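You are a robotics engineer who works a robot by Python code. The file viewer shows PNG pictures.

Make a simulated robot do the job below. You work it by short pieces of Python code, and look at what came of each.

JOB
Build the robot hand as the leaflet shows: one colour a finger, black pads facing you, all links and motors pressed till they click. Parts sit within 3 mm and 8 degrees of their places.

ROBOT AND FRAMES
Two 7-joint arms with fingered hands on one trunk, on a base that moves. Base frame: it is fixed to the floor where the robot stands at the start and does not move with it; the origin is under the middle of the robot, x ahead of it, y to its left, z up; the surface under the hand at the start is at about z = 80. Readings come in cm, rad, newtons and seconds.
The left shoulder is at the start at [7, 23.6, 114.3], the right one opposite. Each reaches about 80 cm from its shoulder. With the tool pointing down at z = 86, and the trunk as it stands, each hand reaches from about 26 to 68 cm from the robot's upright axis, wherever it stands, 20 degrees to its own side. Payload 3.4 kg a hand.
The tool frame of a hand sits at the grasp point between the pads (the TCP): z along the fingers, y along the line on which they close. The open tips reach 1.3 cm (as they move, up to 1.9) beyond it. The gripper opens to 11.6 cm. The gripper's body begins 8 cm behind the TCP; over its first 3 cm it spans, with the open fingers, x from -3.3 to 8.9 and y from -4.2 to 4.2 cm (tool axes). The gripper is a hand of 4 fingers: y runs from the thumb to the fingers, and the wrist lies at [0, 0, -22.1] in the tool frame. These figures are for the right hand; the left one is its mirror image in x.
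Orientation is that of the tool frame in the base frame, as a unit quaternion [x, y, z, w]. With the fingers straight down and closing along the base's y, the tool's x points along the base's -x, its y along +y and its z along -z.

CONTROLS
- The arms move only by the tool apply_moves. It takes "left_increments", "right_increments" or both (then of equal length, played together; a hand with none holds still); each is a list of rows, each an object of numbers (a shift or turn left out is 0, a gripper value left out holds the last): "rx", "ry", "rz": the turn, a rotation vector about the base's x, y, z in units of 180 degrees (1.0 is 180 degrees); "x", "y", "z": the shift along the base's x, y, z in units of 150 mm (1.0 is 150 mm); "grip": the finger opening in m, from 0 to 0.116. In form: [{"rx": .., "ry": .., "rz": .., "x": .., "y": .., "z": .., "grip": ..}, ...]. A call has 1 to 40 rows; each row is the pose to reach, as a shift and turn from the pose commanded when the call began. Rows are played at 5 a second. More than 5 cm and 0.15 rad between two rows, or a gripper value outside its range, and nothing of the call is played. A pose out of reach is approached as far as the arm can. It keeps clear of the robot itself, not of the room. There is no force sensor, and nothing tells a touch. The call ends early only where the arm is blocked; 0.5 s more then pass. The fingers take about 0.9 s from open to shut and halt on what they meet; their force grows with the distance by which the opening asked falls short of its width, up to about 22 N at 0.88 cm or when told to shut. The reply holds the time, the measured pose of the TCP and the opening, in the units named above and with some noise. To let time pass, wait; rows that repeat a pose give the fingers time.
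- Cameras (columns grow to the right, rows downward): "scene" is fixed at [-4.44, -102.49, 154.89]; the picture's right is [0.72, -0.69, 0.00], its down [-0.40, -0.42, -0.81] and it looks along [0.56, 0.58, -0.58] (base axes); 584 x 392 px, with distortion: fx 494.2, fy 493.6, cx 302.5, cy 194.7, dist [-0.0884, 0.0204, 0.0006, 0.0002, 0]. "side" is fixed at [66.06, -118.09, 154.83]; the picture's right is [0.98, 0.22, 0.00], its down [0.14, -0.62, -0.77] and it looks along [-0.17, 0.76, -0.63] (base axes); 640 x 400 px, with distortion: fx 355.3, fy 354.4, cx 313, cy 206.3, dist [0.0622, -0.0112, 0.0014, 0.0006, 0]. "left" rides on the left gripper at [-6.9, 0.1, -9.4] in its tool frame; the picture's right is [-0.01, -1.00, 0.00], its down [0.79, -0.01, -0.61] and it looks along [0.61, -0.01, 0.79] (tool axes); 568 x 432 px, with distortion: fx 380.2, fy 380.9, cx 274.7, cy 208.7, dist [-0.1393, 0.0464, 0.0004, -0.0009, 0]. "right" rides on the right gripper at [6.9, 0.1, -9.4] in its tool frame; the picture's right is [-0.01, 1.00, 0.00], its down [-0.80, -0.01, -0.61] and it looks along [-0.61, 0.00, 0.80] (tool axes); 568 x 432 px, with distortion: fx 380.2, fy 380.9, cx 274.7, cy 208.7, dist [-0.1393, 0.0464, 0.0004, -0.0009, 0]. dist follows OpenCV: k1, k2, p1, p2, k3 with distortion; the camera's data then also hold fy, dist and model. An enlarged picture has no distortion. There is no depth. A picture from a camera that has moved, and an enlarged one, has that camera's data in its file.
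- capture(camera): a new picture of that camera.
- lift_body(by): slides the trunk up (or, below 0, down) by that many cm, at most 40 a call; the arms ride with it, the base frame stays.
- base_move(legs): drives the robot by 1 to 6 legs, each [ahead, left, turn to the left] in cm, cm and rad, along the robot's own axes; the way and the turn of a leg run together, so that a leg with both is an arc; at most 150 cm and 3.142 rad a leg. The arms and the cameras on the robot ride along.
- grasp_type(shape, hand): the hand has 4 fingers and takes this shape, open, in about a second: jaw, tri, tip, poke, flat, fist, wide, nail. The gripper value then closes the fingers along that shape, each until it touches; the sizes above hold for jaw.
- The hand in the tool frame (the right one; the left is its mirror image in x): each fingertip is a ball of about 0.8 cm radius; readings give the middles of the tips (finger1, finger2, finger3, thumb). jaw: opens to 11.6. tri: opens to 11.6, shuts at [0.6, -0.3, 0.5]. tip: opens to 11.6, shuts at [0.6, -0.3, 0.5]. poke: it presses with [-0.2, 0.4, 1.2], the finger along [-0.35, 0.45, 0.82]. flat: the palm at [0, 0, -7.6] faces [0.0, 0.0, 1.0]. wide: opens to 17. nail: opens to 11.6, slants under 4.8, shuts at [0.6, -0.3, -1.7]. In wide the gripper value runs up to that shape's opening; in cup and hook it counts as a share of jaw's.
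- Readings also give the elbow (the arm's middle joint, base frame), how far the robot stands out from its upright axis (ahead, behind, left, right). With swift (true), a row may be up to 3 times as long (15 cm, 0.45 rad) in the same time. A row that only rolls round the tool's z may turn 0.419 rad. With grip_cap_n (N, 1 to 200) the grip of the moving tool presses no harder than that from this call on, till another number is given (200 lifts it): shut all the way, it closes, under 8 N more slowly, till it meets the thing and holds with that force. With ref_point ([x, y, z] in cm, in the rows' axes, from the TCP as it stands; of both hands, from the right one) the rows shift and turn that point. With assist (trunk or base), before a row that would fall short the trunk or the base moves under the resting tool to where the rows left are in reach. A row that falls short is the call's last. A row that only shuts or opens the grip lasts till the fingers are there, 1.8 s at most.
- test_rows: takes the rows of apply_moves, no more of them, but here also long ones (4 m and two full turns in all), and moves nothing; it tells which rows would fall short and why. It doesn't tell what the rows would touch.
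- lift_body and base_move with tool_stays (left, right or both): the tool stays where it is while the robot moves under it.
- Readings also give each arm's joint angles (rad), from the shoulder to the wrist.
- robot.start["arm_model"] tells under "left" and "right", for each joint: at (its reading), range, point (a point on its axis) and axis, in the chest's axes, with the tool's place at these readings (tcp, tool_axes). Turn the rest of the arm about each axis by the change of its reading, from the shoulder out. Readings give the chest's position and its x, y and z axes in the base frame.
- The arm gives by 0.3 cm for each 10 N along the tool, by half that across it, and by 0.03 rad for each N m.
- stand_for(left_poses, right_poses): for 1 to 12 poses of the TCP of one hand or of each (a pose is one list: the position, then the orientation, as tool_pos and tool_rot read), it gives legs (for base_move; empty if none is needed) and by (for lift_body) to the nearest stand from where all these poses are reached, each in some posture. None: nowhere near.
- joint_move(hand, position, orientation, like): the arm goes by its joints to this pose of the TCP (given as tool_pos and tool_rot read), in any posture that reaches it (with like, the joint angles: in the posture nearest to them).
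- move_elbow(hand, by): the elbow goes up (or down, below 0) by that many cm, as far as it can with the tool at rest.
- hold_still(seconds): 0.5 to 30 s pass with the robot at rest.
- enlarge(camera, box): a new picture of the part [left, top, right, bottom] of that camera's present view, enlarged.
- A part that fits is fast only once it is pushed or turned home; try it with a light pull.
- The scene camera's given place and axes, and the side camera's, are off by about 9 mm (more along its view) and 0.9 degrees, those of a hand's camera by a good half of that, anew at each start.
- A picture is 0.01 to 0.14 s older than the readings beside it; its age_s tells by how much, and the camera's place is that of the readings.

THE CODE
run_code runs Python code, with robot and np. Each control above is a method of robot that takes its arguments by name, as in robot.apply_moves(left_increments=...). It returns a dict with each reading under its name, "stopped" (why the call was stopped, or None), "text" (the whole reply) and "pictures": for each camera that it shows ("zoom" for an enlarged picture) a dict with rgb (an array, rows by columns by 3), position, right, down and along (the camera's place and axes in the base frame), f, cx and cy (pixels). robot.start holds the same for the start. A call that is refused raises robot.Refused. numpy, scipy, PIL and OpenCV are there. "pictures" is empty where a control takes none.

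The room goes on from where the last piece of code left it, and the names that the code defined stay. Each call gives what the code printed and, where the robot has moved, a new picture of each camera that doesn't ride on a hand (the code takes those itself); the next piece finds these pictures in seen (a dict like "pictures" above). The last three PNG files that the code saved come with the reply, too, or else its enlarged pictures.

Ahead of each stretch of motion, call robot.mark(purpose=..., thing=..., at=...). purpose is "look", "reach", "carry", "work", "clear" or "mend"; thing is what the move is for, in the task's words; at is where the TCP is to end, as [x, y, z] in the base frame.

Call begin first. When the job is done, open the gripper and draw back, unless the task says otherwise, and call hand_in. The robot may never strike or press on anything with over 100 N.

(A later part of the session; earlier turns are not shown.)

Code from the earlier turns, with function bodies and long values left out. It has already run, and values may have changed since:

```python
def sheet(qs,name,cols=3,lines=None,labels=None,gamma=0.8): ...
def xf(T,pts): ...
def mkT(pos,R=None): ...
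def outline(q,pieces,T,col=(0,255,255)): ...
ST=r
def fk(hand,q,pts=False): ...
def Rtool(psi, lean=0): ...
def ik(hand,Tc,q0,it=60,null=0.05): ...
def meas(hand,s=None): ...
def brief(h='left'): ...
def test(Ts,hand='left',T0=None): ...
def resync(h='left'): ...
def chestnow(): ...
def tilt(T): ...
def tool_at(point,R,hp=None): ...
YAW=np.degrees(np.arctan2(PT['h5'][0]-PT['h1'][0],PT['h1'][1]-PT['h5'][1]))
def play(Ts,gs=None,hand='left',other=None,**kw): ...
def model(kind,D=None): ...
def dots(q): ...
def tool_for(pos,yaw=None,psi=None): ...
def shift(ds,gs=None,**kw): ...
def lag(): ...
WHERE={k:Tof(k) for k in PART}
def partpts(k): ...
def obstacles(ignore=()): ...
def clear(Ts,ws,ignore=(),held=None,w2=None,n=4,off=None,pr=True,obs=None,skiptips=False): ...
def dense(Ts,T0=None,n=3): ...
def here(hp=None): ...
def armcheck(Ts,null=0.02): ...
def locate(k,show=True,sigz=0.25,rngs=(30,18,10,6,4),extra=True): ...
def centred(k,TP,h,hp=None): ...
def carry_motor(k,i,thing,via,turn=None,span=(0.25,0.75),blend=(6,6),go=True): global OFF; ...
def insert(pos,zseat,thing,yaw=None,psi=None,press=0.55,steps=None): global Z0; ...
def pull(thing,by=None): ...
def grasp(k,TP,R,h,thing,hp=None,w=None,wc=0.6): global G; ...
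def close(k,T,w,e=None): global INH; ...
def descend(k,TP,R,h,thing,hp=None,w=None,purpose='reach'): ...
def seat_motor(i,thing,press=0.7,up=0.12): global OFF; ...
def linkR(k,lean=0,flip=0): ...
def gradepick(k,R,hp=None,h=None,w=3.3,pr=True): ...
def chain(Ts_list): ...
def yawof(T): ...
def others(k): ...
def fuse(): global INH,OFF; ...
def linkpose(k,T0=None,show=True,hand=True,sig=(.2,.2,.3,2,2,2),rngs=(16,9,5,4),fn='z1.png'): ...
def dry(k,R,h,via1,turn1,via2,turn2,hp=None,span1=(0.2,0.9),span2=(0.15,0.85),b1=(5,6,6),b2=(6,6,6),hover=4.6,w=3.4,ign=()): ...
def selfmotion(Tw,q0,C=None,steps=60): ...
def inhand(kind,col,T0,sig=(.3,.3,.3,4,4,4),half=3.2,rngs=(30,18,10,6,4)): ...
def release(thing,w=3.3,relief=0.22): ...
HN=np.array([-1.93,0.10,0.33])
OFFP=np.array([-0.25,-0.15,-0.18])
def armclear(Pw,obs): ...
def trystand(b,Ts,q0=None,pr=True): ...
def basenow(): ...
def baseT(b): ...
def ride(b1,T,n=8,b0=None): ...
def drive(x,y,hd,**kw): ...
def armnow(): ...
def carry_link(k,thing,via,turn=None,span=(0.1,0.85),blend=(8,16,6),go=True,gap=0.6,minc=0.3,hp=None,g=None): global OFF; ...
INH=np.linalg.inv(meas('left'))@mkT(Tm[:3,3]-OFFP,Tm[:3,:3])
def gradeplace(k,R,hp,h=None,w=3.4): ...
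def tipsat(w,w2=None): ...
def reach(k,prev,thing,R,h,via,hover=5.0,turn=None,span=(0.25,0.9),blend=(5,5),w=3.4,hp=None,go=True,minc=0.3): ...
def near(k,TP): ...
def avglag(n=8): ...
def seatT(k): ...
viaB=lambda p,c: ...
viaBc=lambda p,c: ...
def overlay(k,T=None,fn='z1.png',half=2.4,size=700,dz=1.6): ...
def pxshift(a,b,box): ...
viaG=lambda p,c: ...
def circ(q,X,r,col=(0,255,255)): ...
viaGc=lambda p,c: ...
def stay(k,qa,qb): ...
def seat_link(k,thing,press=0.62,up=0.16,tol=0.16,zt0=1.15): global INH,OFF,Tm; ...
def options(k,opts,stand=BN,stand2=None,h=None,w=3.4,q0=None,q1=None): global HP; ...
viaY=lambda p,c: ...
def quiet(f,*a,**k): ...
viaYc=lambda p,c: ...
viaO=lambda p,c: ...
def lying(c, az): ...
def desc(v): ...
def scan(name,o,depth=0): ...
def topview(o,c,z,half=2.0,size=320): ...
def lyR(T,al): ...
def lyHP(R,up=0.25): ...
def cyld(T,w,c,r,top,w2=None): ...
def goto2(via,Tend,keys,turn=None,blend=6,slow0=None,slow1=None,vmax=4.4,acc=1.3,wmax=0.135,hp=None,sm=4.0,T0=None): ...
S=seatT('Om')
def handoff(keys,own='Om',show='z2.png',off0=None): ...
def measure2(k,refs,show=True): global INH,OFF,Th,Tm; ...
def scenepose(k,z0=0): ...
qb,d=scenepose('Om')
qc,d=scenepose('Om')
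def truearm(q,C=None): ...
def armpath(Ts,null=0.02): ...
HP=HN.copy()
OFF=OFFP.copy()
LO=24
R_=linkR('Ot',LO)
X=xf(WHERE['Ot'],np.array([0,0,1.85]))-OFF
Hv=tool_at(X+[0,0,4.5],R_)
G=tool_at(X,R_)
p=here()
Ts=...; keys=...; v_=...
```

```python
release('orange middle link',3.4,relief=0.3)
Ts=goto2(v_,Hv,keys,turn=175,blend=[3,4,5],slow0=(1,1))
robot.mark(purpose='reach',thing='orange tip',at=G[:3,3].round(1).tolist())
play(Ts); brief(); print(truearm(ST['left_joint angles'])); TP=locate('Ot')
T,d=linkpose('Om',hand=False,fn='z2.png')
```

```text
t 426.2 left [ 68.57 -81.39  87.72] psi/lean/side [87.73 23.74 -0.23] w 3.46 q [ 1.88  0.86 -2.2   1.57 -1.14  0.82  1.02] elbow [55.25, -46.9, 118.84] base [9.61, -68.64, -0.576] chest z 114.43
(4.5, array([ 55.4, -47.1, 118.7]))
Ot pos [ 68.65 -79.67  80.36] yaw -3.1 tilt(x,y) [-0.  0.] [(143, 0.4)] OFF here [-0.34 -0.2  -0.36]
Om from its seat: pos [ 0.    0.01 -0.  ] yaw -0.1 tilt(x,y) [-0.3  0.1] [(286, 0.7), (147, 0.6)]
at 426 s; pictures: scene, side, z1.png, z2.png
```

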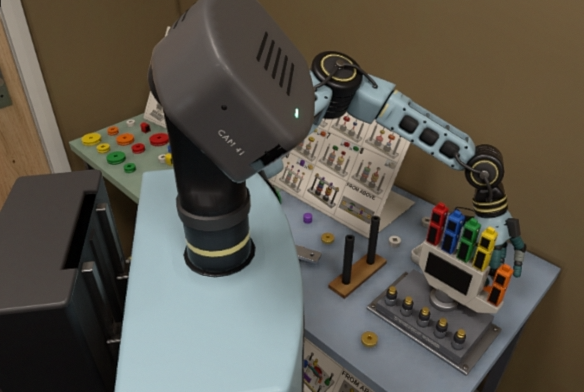

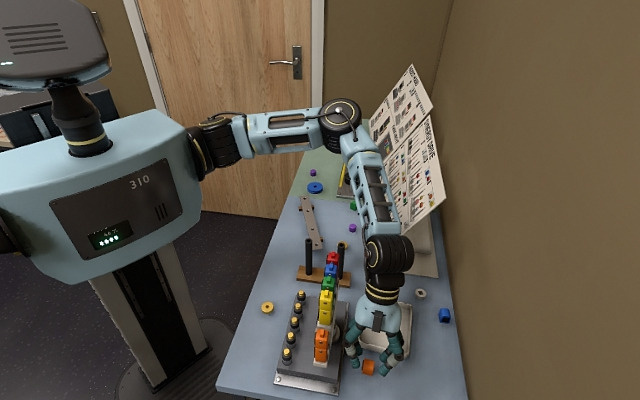

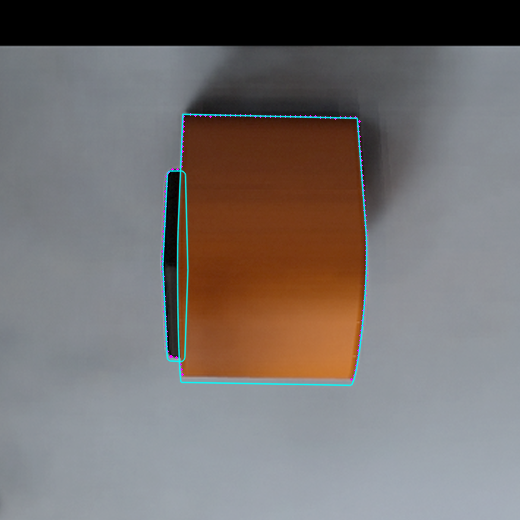

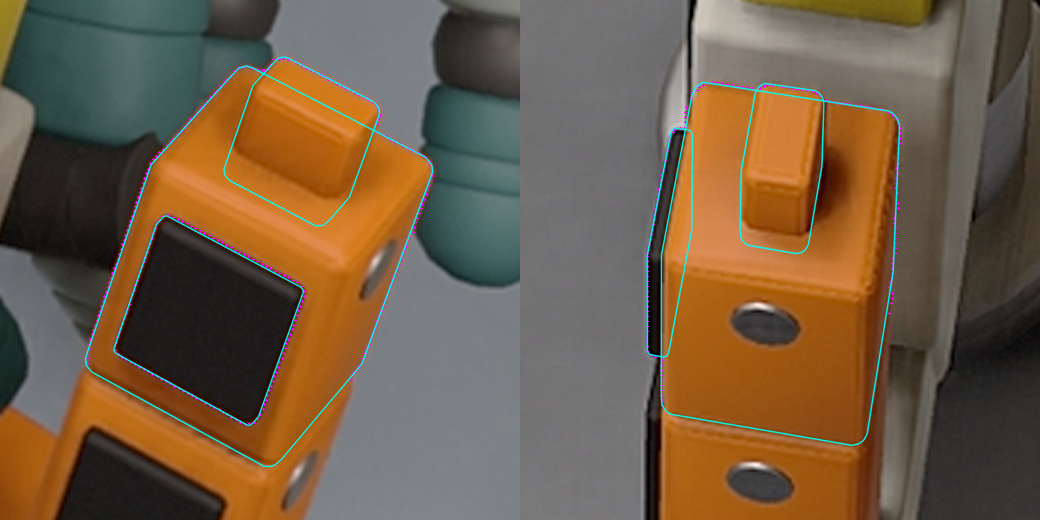

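```python
if near('Ot',TP): grasp('Ot',TP,Rtool(yawof(TP)+90,LO),1.7,'orange tip',wc=0.3)
print(truearm(ST['left_joint angles']))
viaOt=lambda p,c:[p+[0.3,-0.5,8],p+[-0.5,-4.5,20],c+[0,-0.3,3.0]]
carry_link('Ot','orange tip',viaOt,span=(0.3,0.8),blend=(4,5,2),go=False)
```

```text
clearance [('table', (0.84, 11)), ('plate', (0.95, 11)), ('foot', (1.36, 11)), ('ped', (1.5, 11))]
off centre (tool) [-0.18  0.03 -0.06] [(133, 0.2)] pos [ 68.65 -79.53  80.17] yaw -2.9 tilt(x,y) [-0.  0.]
held pos [ 68.87 -79.71  80.19] yaw -2.5 tilt(x,y) [1.1 6. ] [(135, 0.4)] w 1.88 [[-1.88, 1.86, 0.41], [1.95, 1.3, 0.46], [1.9, -1.34, 0.4], [-1.85, -2.02, 0.47]]
(2.8, array([ 55.9, -48.3, 116.5]))
clearance [("Om'", (0.58, 29)), ("Ym'", (0.77, 15)), ('Ym', (0.99, 14)), ('Om', (1.51, 29)), ('Yp', (1.8, 29))]
12 rows: every row is in reach
arm [('Rm', (0.8, 0)), ("Rm'", (1.5, 0))] end q [ 1.84  0.84 -1.65  1.81 -1.37  1.27  1.58] q7 range 0.99 1.58
at 429 s; pictures: scene, side, z1.png, z2.png
```

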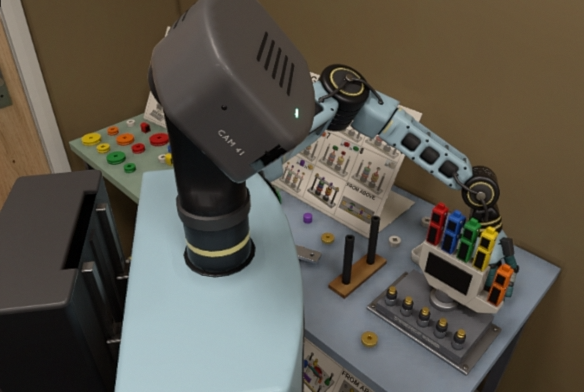

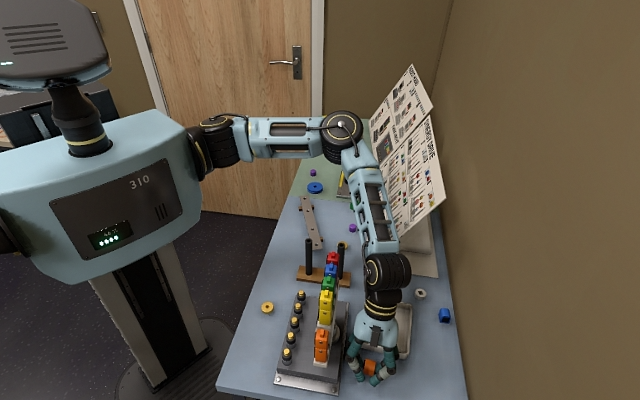

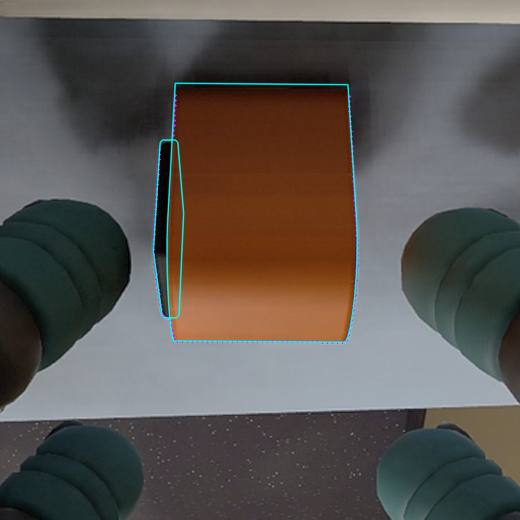

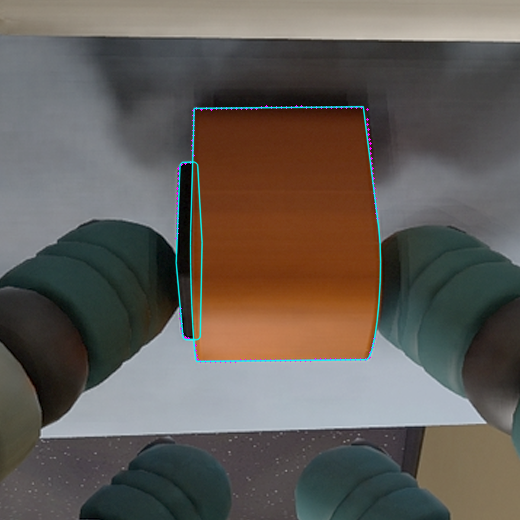

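```python
INH0=np.linalg.inv(meas('left'))@TP
I2,q,Th,ih=inhand('t','O',INH,sig=(.2,.2,.1,1,1,1),rngs=(20,12,7,4)); print(tilt(Th),ih,xf(np.linalg.inv(I2),HN)); sheet([dots(q)],'z2.png',cols=1,lines=outline(q,model('t'),Th),gamma=0.7)
g_=xf(np.linalg.inv(I2),HP); Rn=INH0[:3,:3]; INH=mkT(HP-Rn@g_,Rn)
viaOt=lambda p,c:[p+[0.5,-1,8],p+[0,-6.3,21],c+[0,-0.5,3.0]]
if abs(g_[1])<0.4: carry_link('Ot','orange tip',viaOt,span=(0.3,0.8),blend=(4,5,2))
```

```text
pos [ 68.87 -79.7   80.15] yaw -2.8 tilt(x,y) [1.2 3. ] [(132, 0.5)] [-0.32 -0.13  1.75]
clearance [("Om'", (0.58, 32)), ('Ym', (1.37, 32)), ('Om', (1.51, 32)), ('Yp', (1.7, 32)), ("Ym'", (1.78, 32))]
13 rows: every row is in reach
arm [('Rm', (0.9, 1)), ("Rp'", (1.6, 0))] end q [ 1.82  0.88 -1.63  1.84 -1.39  1.24  1.59] q7 range 0.98 1.59
t 431.8 left [ 59.24 -86.29 101.86] psi/lean/side [92.33 23.68  0.32] w 1.78 q [ 2.21  0.79 -2.11  1.84 -1.13  0.99  1.5 ] elbow [53.29, -47.42, 126.3] base [9.61, -68.64, -0.576] chest z 114.81
hand pos [ 59.36 -84.43  99.16] yaw 2.7 tilt(x,y) [-0.9 -1.4] [(46, 0.1)] | map pos [ 59.04 -84.73  99.16] yaw 2.4 tilt(x,y) [-0.6  1. ] [(43, 0.3), (41, 0.2)] | OFF [-0.32 -0.26 -0.  ] | in tool [-1.93 -0.17 -0.09]
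error to target [-0.15 -0.16  1.51]
at 432 s; pictures: scene, side, z2.png, z1.png
```

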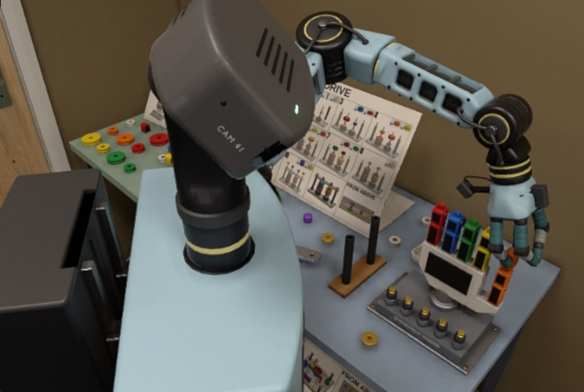

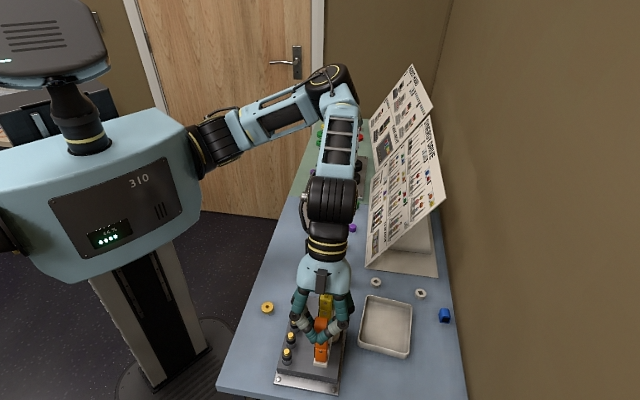

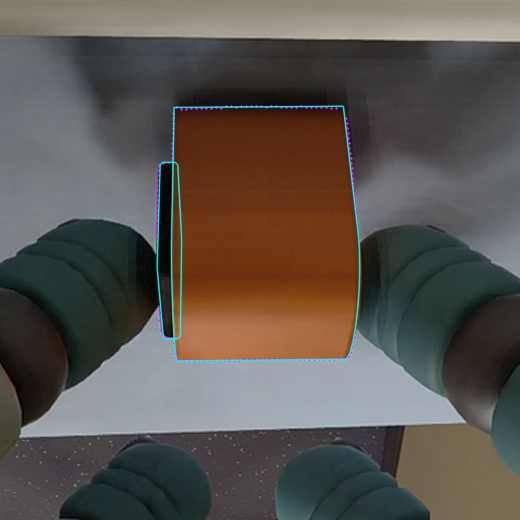

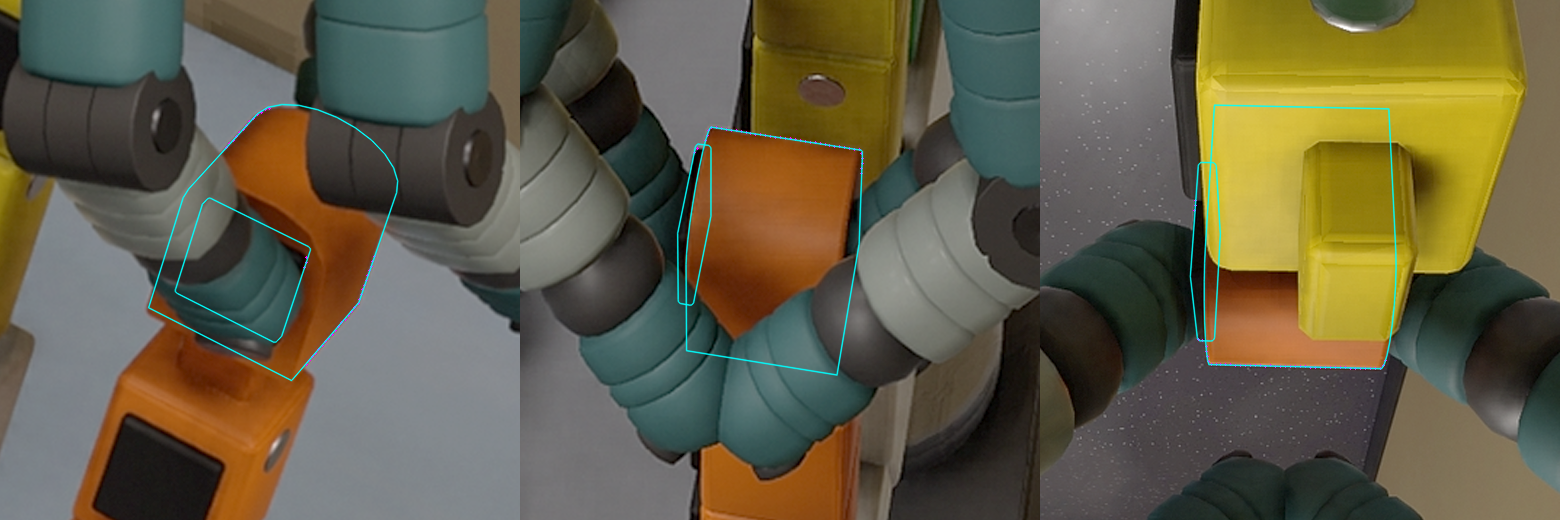

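```python
S=seatT('Ot'); a=clear([tool_for(S[:3,3]-[0,0,0.25],yaw=YAW)],1.9,['Om','Op'],w2=0,n=5)
if a[0][1][0]>0.5: ok=seat_link('Ot','orange tip',tol=0.13,up=0.2,zt0=1.15); print(ok)
```

```text
clearance [("Gm'", (1.21, 0)), ("Bm'", (1.23, 0)), ('Ym', (1.25, 0)), ("Ym'", (1.4, 0)), ('Yp', (1.41, 0))]
Ot from its seat: pos [-0.11 -0.07  1.17] yaw -0.1 tilt(x,y) [0.6 1.3] [(56, 0.2), (61, 0.5)]
pressed: lag [0.04 0.05 0.79] w 1.79
Ot from its seat: pos [0.02 0.03 0.07] yaw -0.1 tilt(x,y) [-0.6  0.2] [(43, 0.3), (58, 0.7)]
pulled: lag [ 0.07 -0.    0.14] hand rose 0.17
Ot from its seat: pos [0.02 0.02 0.08] yaw -0.2 tilt(x,y) [-0.5  0.5] [(47, 0.5), (53, 0.7)]
moved under the pull (px, 146/cm) [(9, -2, 0.962), (15, 0, 0.954)]
True
at 435 s; pictures: scene, side, z1.png
```

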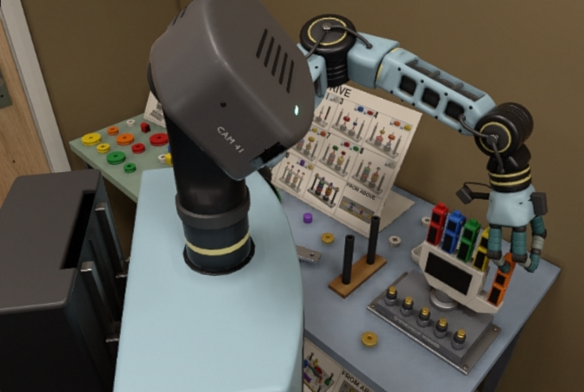

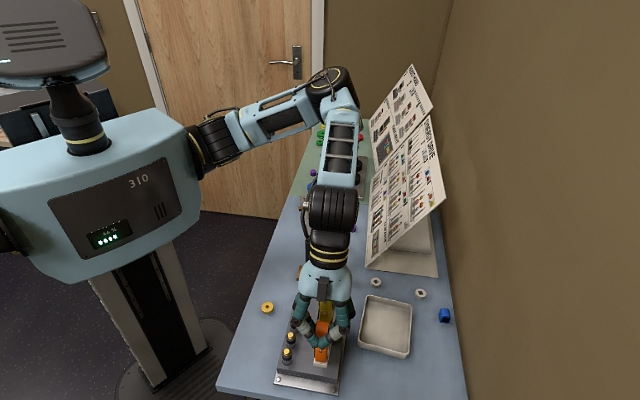

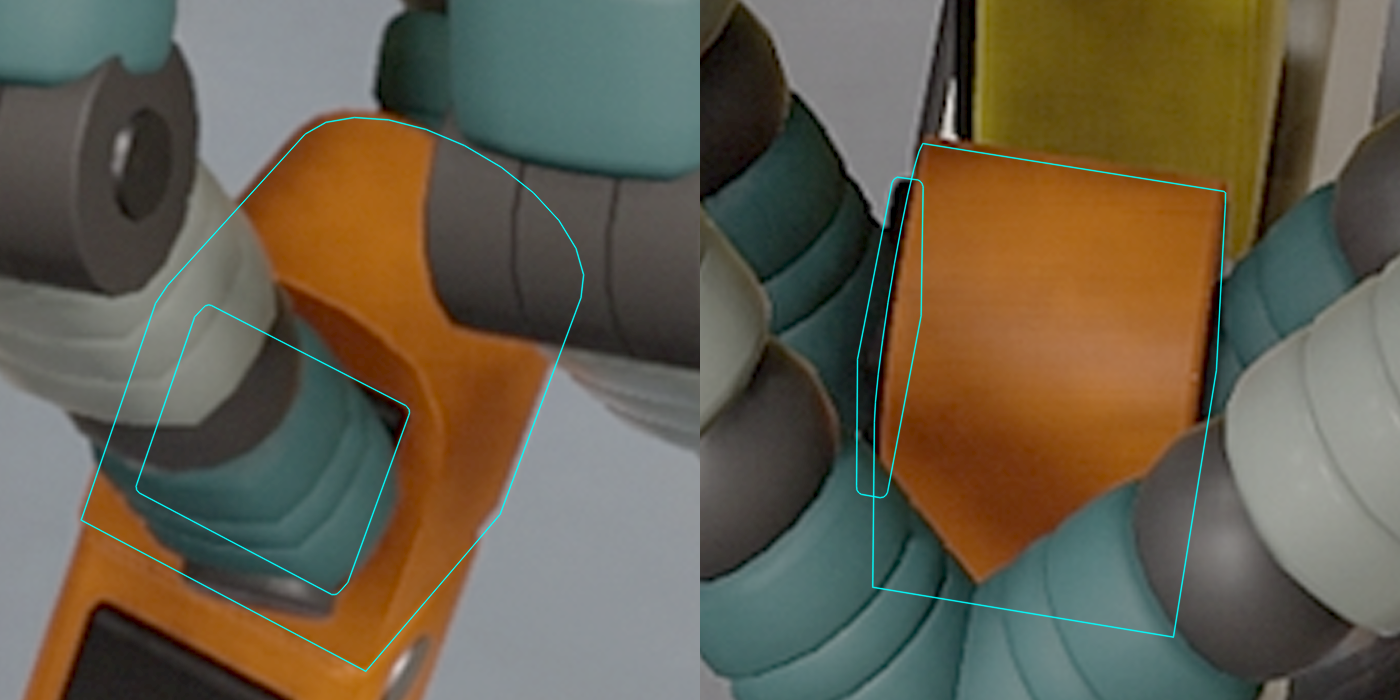

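```python
qa=overlay('Ot',fn='z2.png')
robot.mark(purpose='work',thing='orange tip, light pull',at=(meas('left')[:3,3]+[0,0,0.1]).round(1).tolist())
shift([[0,0,0.15],[0,0,0.3]]); print(lag()); T,d=linkpose('Ot',show=False); qb=overlay('Ot')
print(pxshift(qa[0],qb[0],(240,90,400,230)),pxshift(qa[1],qb[1],(300,110,560,300)))
```

```text
[ 0.04 -0.05 -0.1 ]
Ot from its seat: pos [0.04 0.02 0.08] yaw -0.0 tilt(x,y) [0.5 1.4] [(47, 0.4), (54, 0.7)]
(1, -7, 0.988) (3, -5, 0.965)
at 435 s; pictures: scene, side, z2.png, z1.png
```

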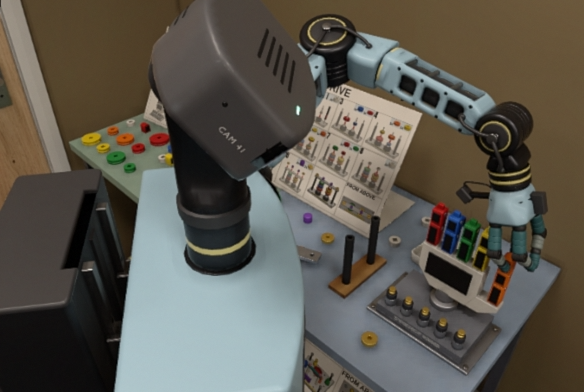

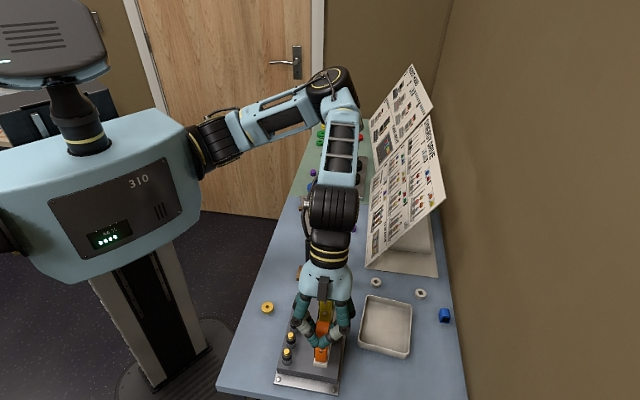

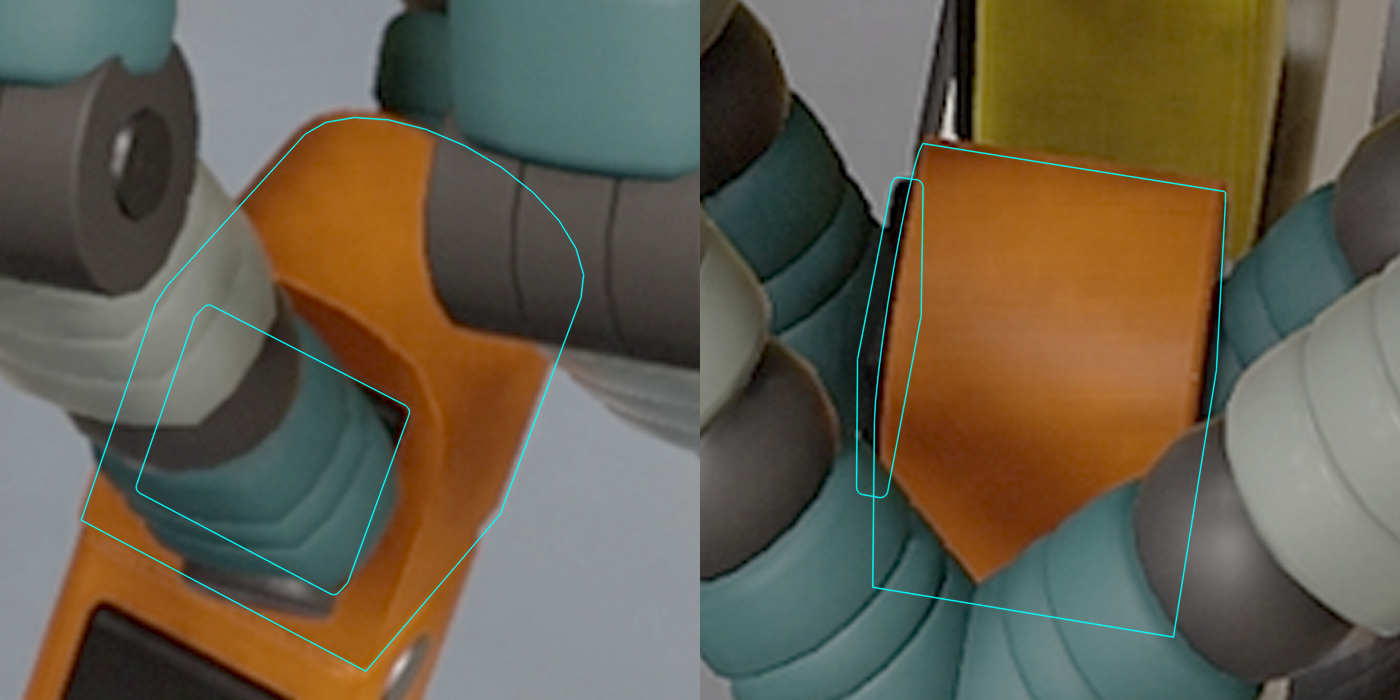

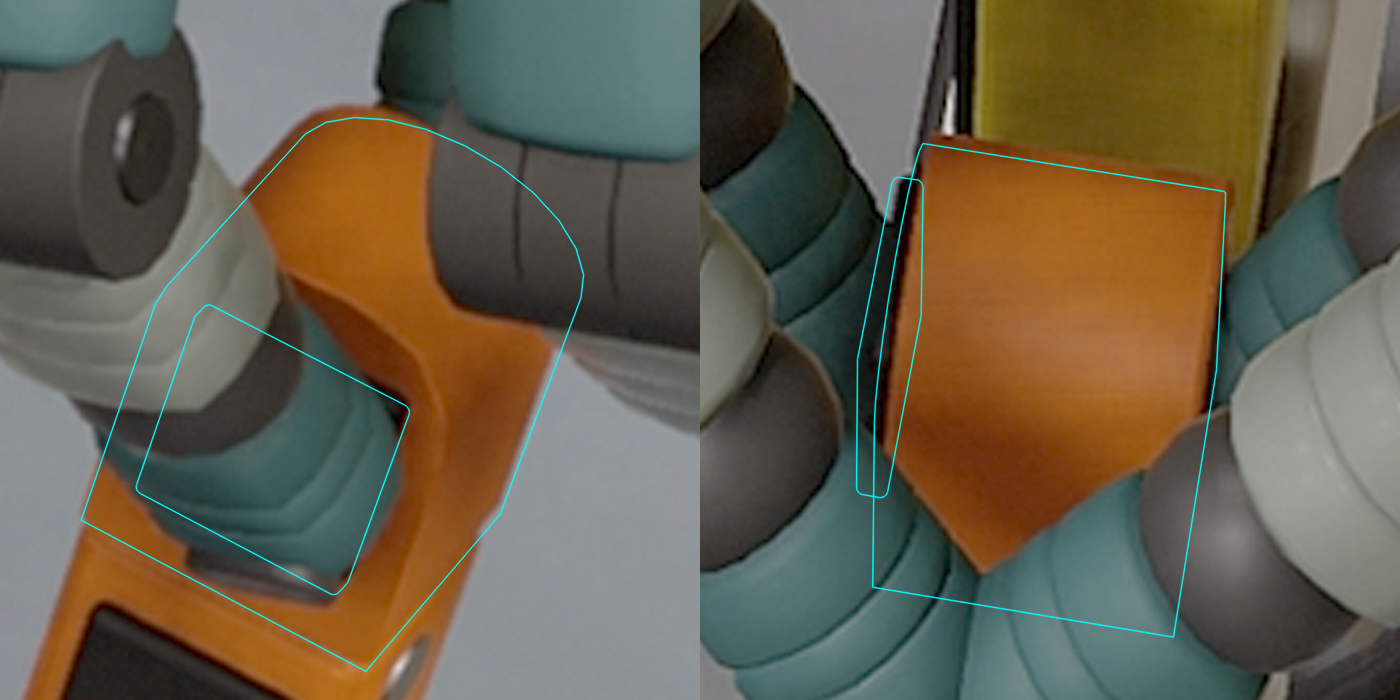

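```python
qa=qb; shift([[0,0,0.15]]); print(lag()); T,d=linkpose('Ot',show=False); qb=overlay('Ot')
print(pxshift(qa[0],qb[0],(240,90,400,230)),pxshift(qa[1],qb[1],(300,110,560,300)))
```

```text
[ 0.07  0.02 -0.07]
Ot from its seat: pos [0.1  0.03 0.19] yaw 0.8 tilt(x,y) [-0.3  1.3] [(53, 0.2), (15, 1.0)]
(6, -30, 0.99) (6, -23, 0.97)
at 436 s; pictures: scene, side, z1.png
```

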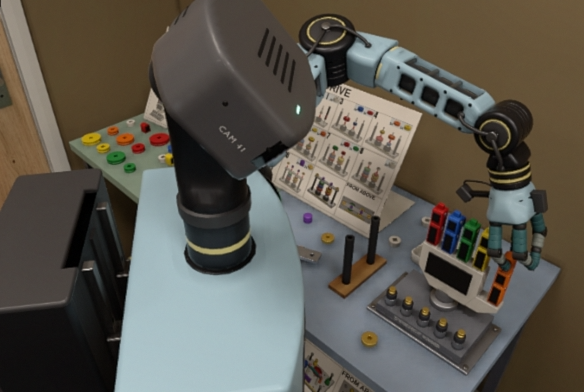

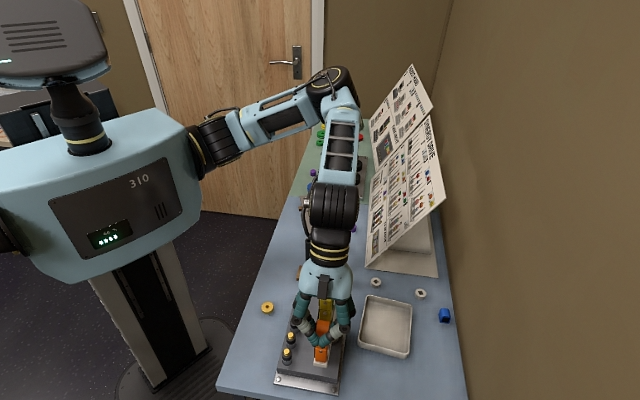

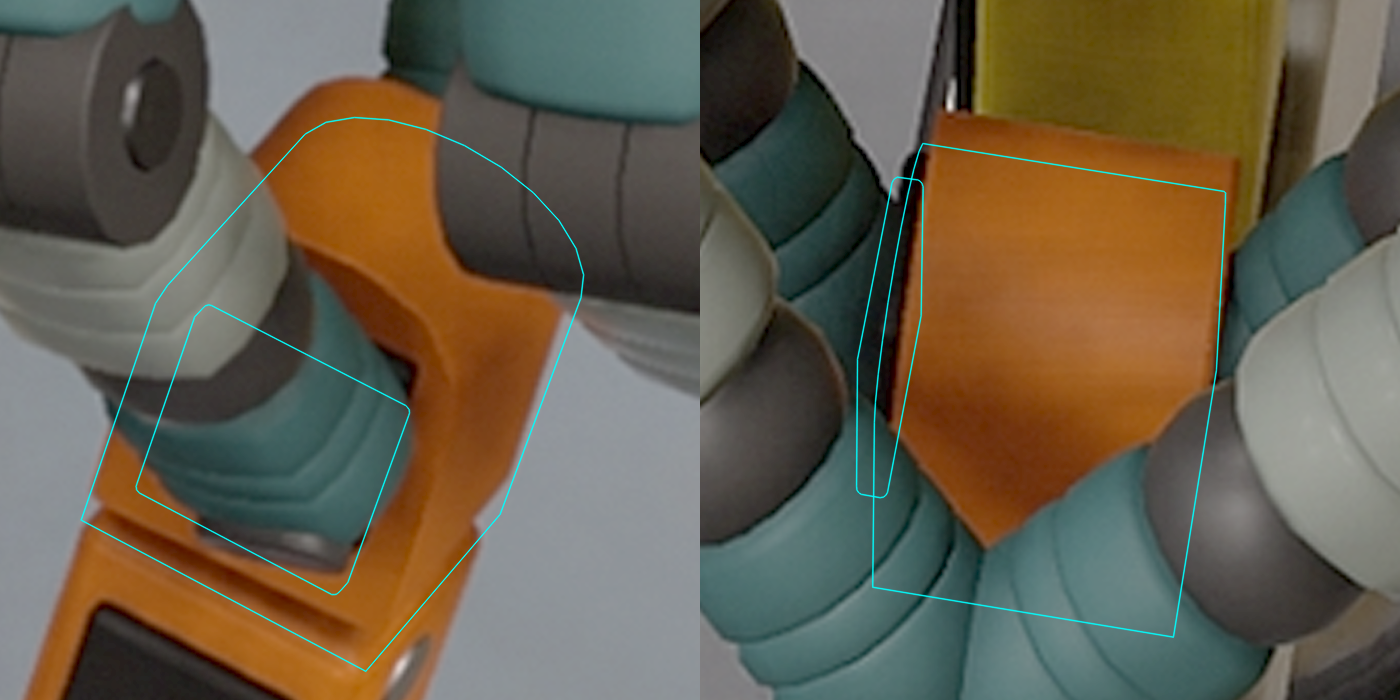

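```python
S=seatT('Ot'); Tm,d=linkpose('Ot',mkT(S[:3,3]+[0.05,0,0.38],S[:3,:3]),sig=(.2,.2,.2,1.5,1.5,1.5),show=False); fuse(); resync()
Ts=[tool_for(S[:3,3]+[0,0,z],yaw=YAW) for z in(0.8,1.2)]
robot.mark(purpose='mend',thing='orange tip',at=Ts[-1][:3,3].round(1).tolist())
play(Ts); Tm,d=linkpose('Ot',mkT(S[:3,3]+[0,0,1.2],S[:3,:3]),sig=(.3,.3,.3,1.5,1.5,1.5)); fuse(); print(OFF,ST['left_width'])
```

```text
Ot from its seat: pos [0.04 0.02 0.32] yaw 0.4 tilt(x,y) [1.3 2.4] [(49, 0.4), (59, 0.8)]
Ot from its seat: pos [0.08 0.13 1.49] yaw 0.2 tilt(x,y) [-0.1 -0.6] [(63, 0.6), (64, 0.4)]
[-0.32 -0.23 -0.22] 1.77
at 437 s; pictures: scene, side, z1.png
```

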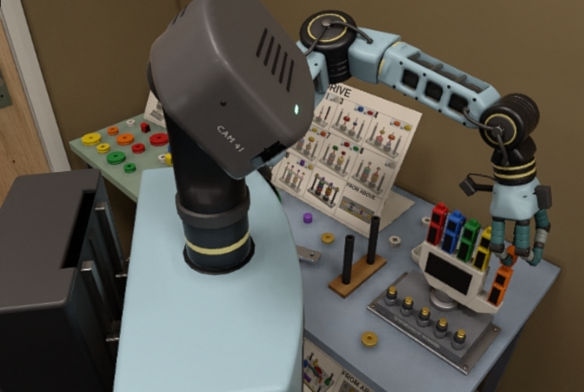

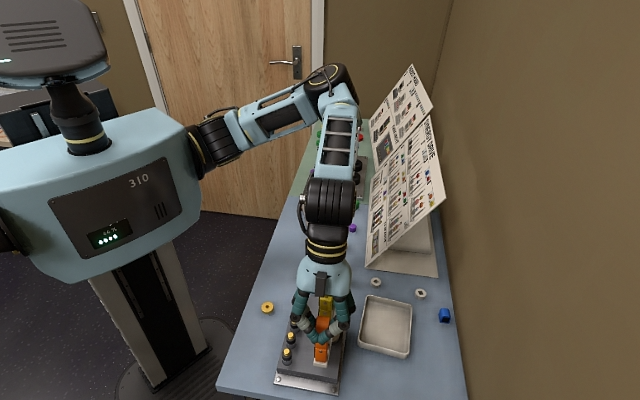

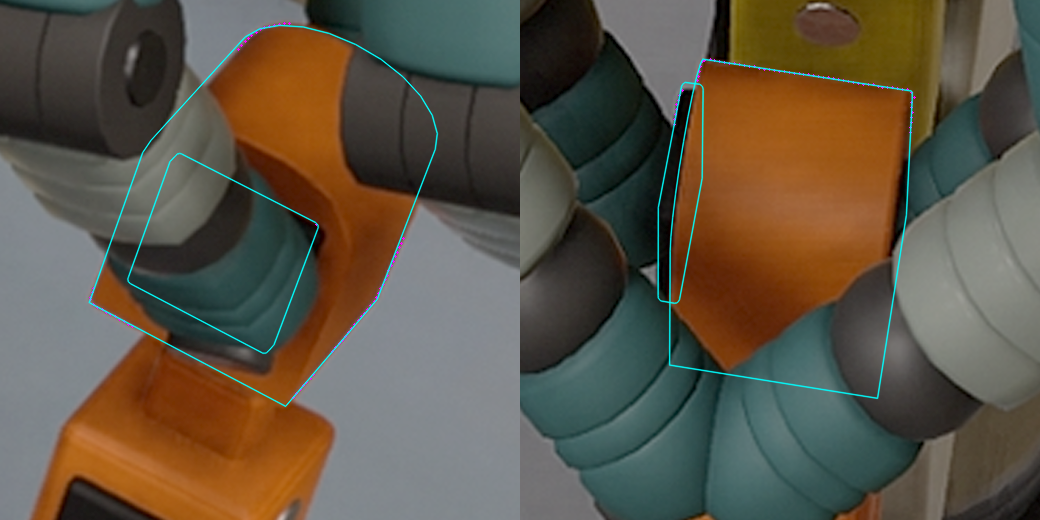

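```python
resync(); Tbase=tool_for(S[:3,3],yaw=YAW)
def at(z): return mkT(Tbase[:3,3]+[0,0,z],Tbase[:3,:3])
robot.mark(purpose='mend',thing='orange tip',at=Tbase[:3,3].round(1).tolist())
play([at(z) for z in(1.25,0.95,0.6,0.3)]); rec=[]
def note(z,z0):
    T,d=linkpose('Ot',mkT(S[:3,3]+[0,0,z0],S[:3,:3]),sig=(.15,.15,.2,1.5,1.5,1.5),show=False); qs=overlay('Ot',fn='z2.png'); rec.append((z,d,qs,lag())); print('   cmd',z,'lag',lag()); return d[2]
z0=note(0.3,0.3)
for z in(0.05,-0.15,-0.35,-0.62):
    play([at(z)]); z0=note(z,max(0.05,z0-0.1))
for r_ in rec[:-1]: print(r_[0],pxshift(rec[-1][2][0],r_[2][0],(240,90,400,230)),pxshift(rec[-1][2][1],r_[2][1],(200,110,560,300)))
sheet([r_[2][0] for r_ in rec[1:]],'z1.png',cols=2,lines=outline(rec[0][2][0],model('t'),S),gamma=0.6,labels=[str(r_[0]) for r_ in rec[1:]])
```

```text
Ot from its seat: pos [-0.01  0.    0.61] yaw -0.1 tilt(x,y) [ 0.4 -2. ] [(48, 0.6), (60, 0.5)]
   cmd 0.3 lag [ 0.06 -0.02  0.22]
Ot from its seat: pos [-0.04 -0.03  0.54] yaw -0.7 tilt(x,y) [ 0.7 -2.5] [(44, 0.2), (65, 0.3)]
   cmd 0.05 lag [-0.14 -0.01  0.13]
Ot from its seat: pos [-0.03 -0.02  0.47] yaw -0.9 tilt(x,y) [ 0.7 -2.9] [(42, 0.2), (66, 0.4)]
   cmd -0.15 lag [-0.12 -0.04  0.32]
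Ot from its seat: pos [-0.01 -0.01  0.21] yaw -0.4 tilt(x,y) [ 0.5 -3.5] [(39, 0.3), (61, 0.4)]
   cmd -0.35 lag [-0.04 -0.03  0.35]
Ot from its seat: pos [0.04 0.01 0.06] yaw -2.0 tilt(x,y) [-1.5 -0.8] [(41, 0.6), (57, 0.6)]
   cmd -0.62 lag [-0.    0.13  0.52]
0.3 (1, -30, 0.794) (3, -30, 0.807)
0.05 (13, -30, 0.916) (2, -27, 0.824)
-0.15 (19, -30, 0.986) (2, -22, 0.856)
-0.35 (14, -7, 0.994) (0, -1, 0.968)
at 442 s; pictures: scene, side, z2.png, z1.png
```

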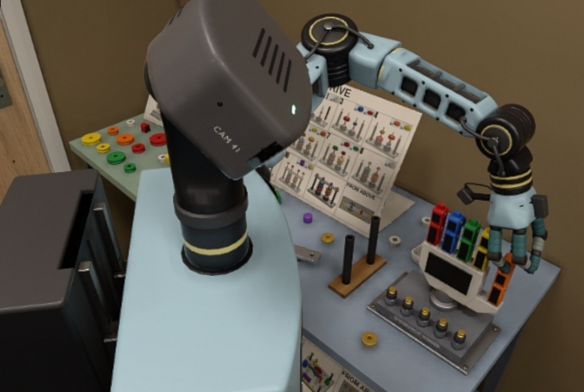

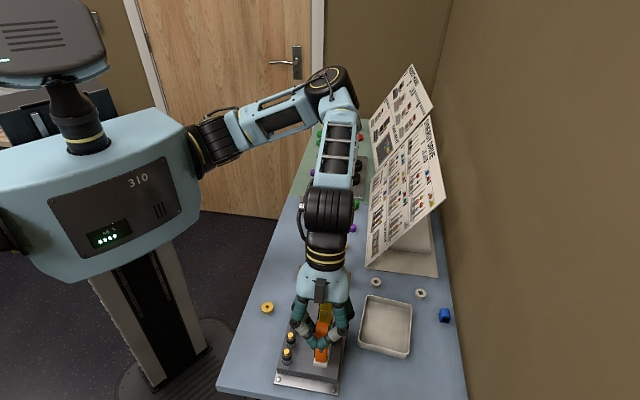

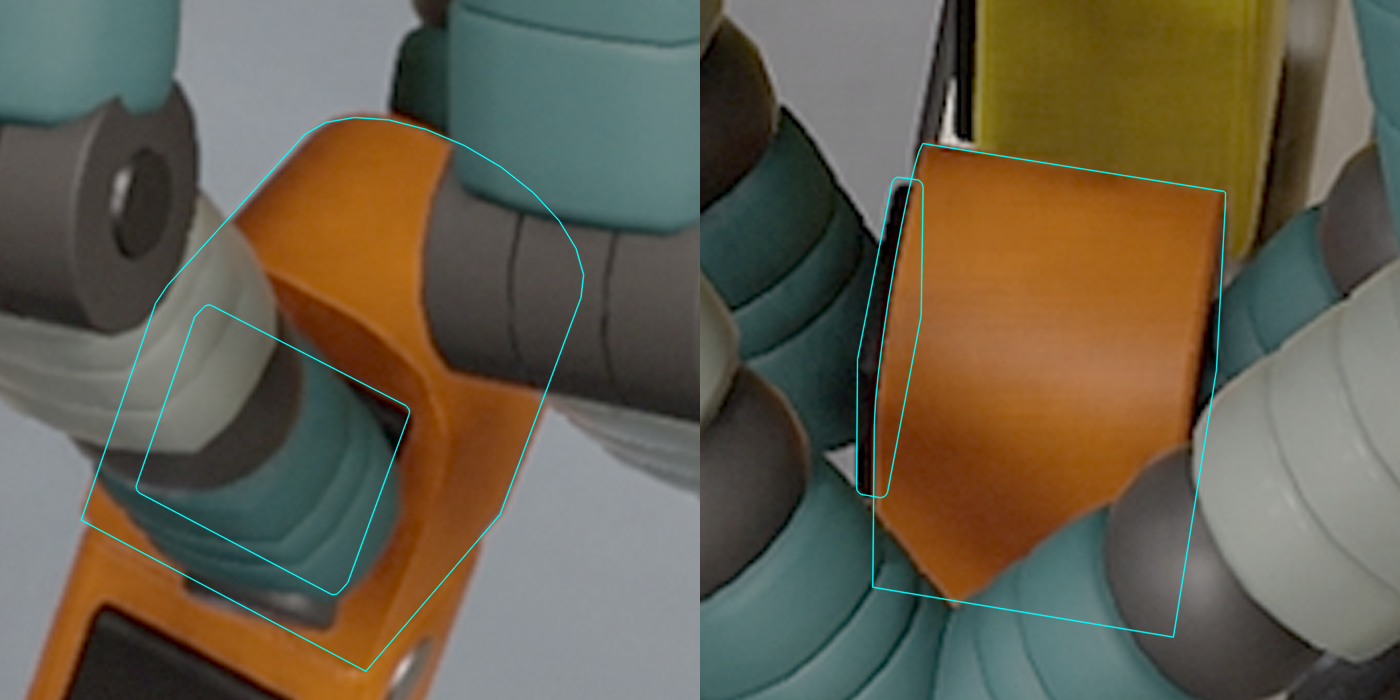

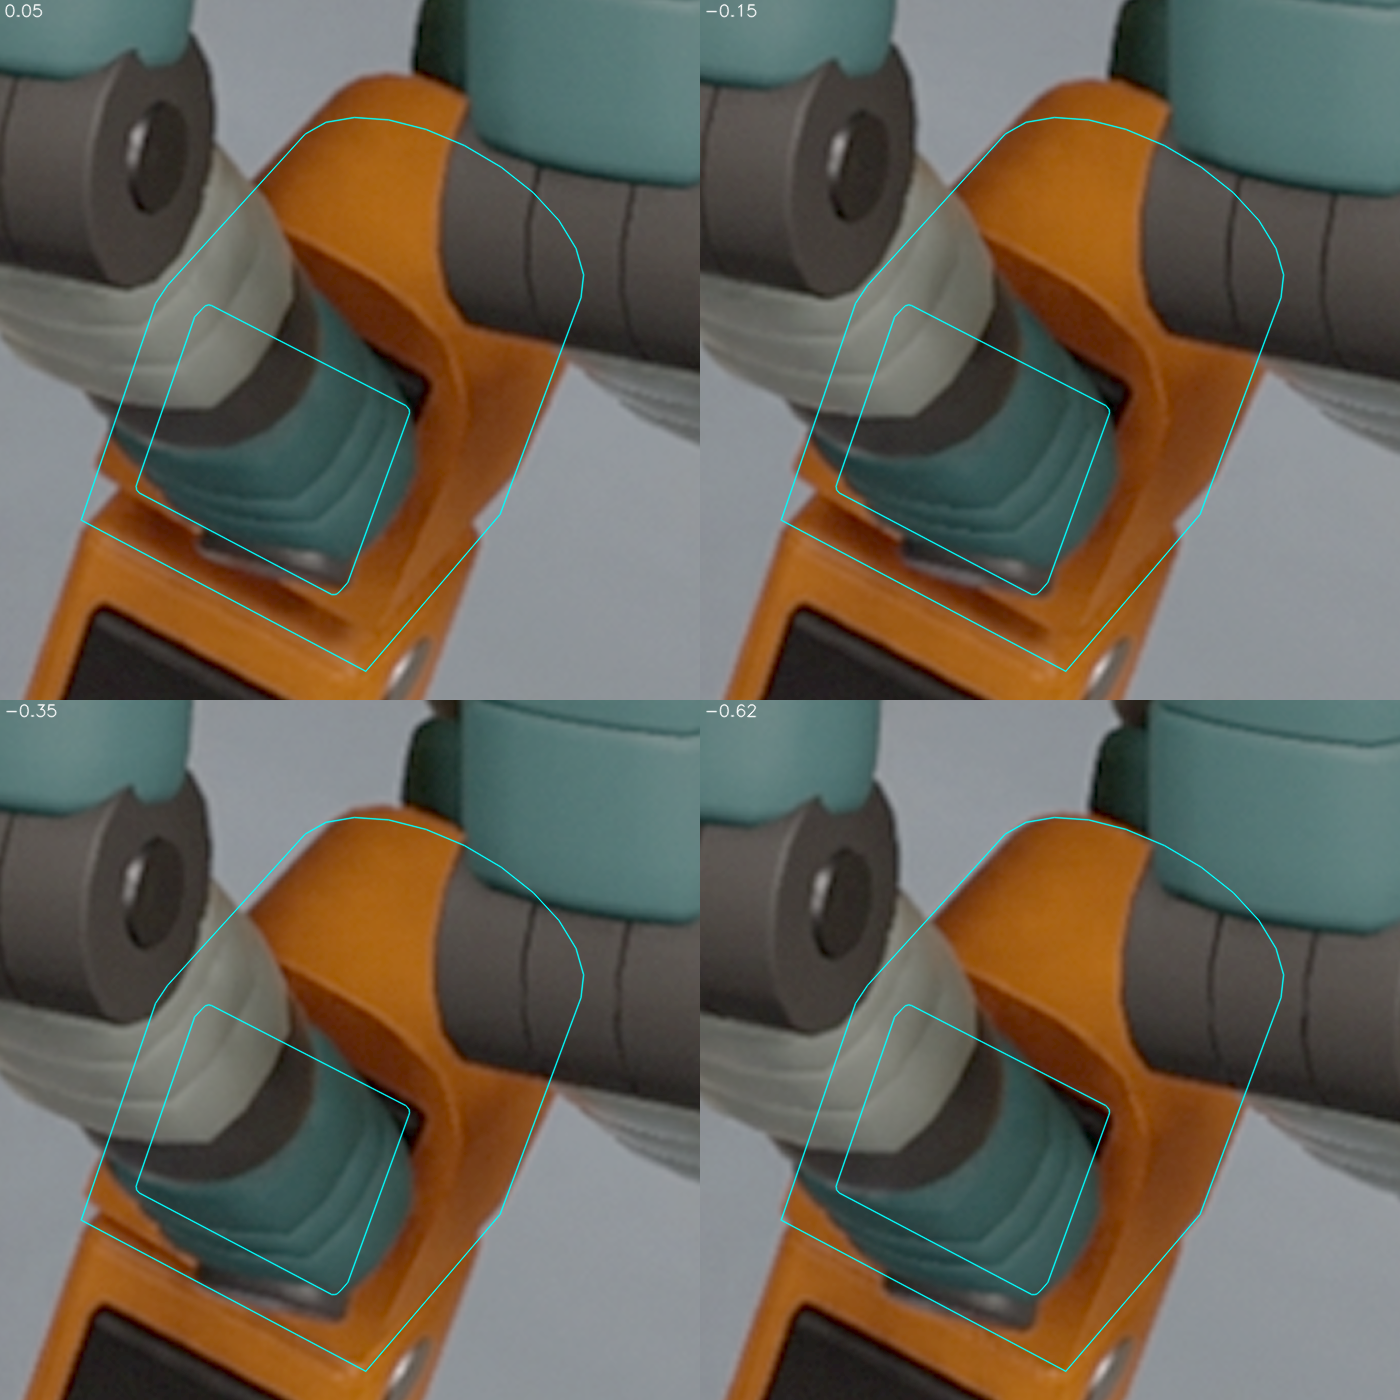

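```python
robot.mark(purpose='work',thing='orange tip',at=Tbase[:3,3].round(1).tolist())
play([at(-0.8),at(-1.0)]); z0=note(-1.0,0.03)
r_=rec[-2]; print(pxshift(r_[2][0],rec[-1][2][0],(240,90,400,230)),pxshift(r_[2][1],rec[-1][2][1],(200,110,560,300)),ST['left_width'])
sheet([rec[-2][2][0],rec[-1][2][0],rec[-2][2][1],rec[-1][2][1]],'z1.png',cols=2,gamma=0.6)
```

```text
Ot from its seat: pos [0.04 0.01 0.01] yaw -1.9 tilt(x,y) [-1.6  0. ] [(40, 0.8), (58, 0.8)]
   cmd -1.0 lag [-0.11  0.06  0.85]
(-5, 3, 0.997) (0, 0, 0.975) 1.8
at 443 s; pictures: scene, side, z2.png, z1.png
```

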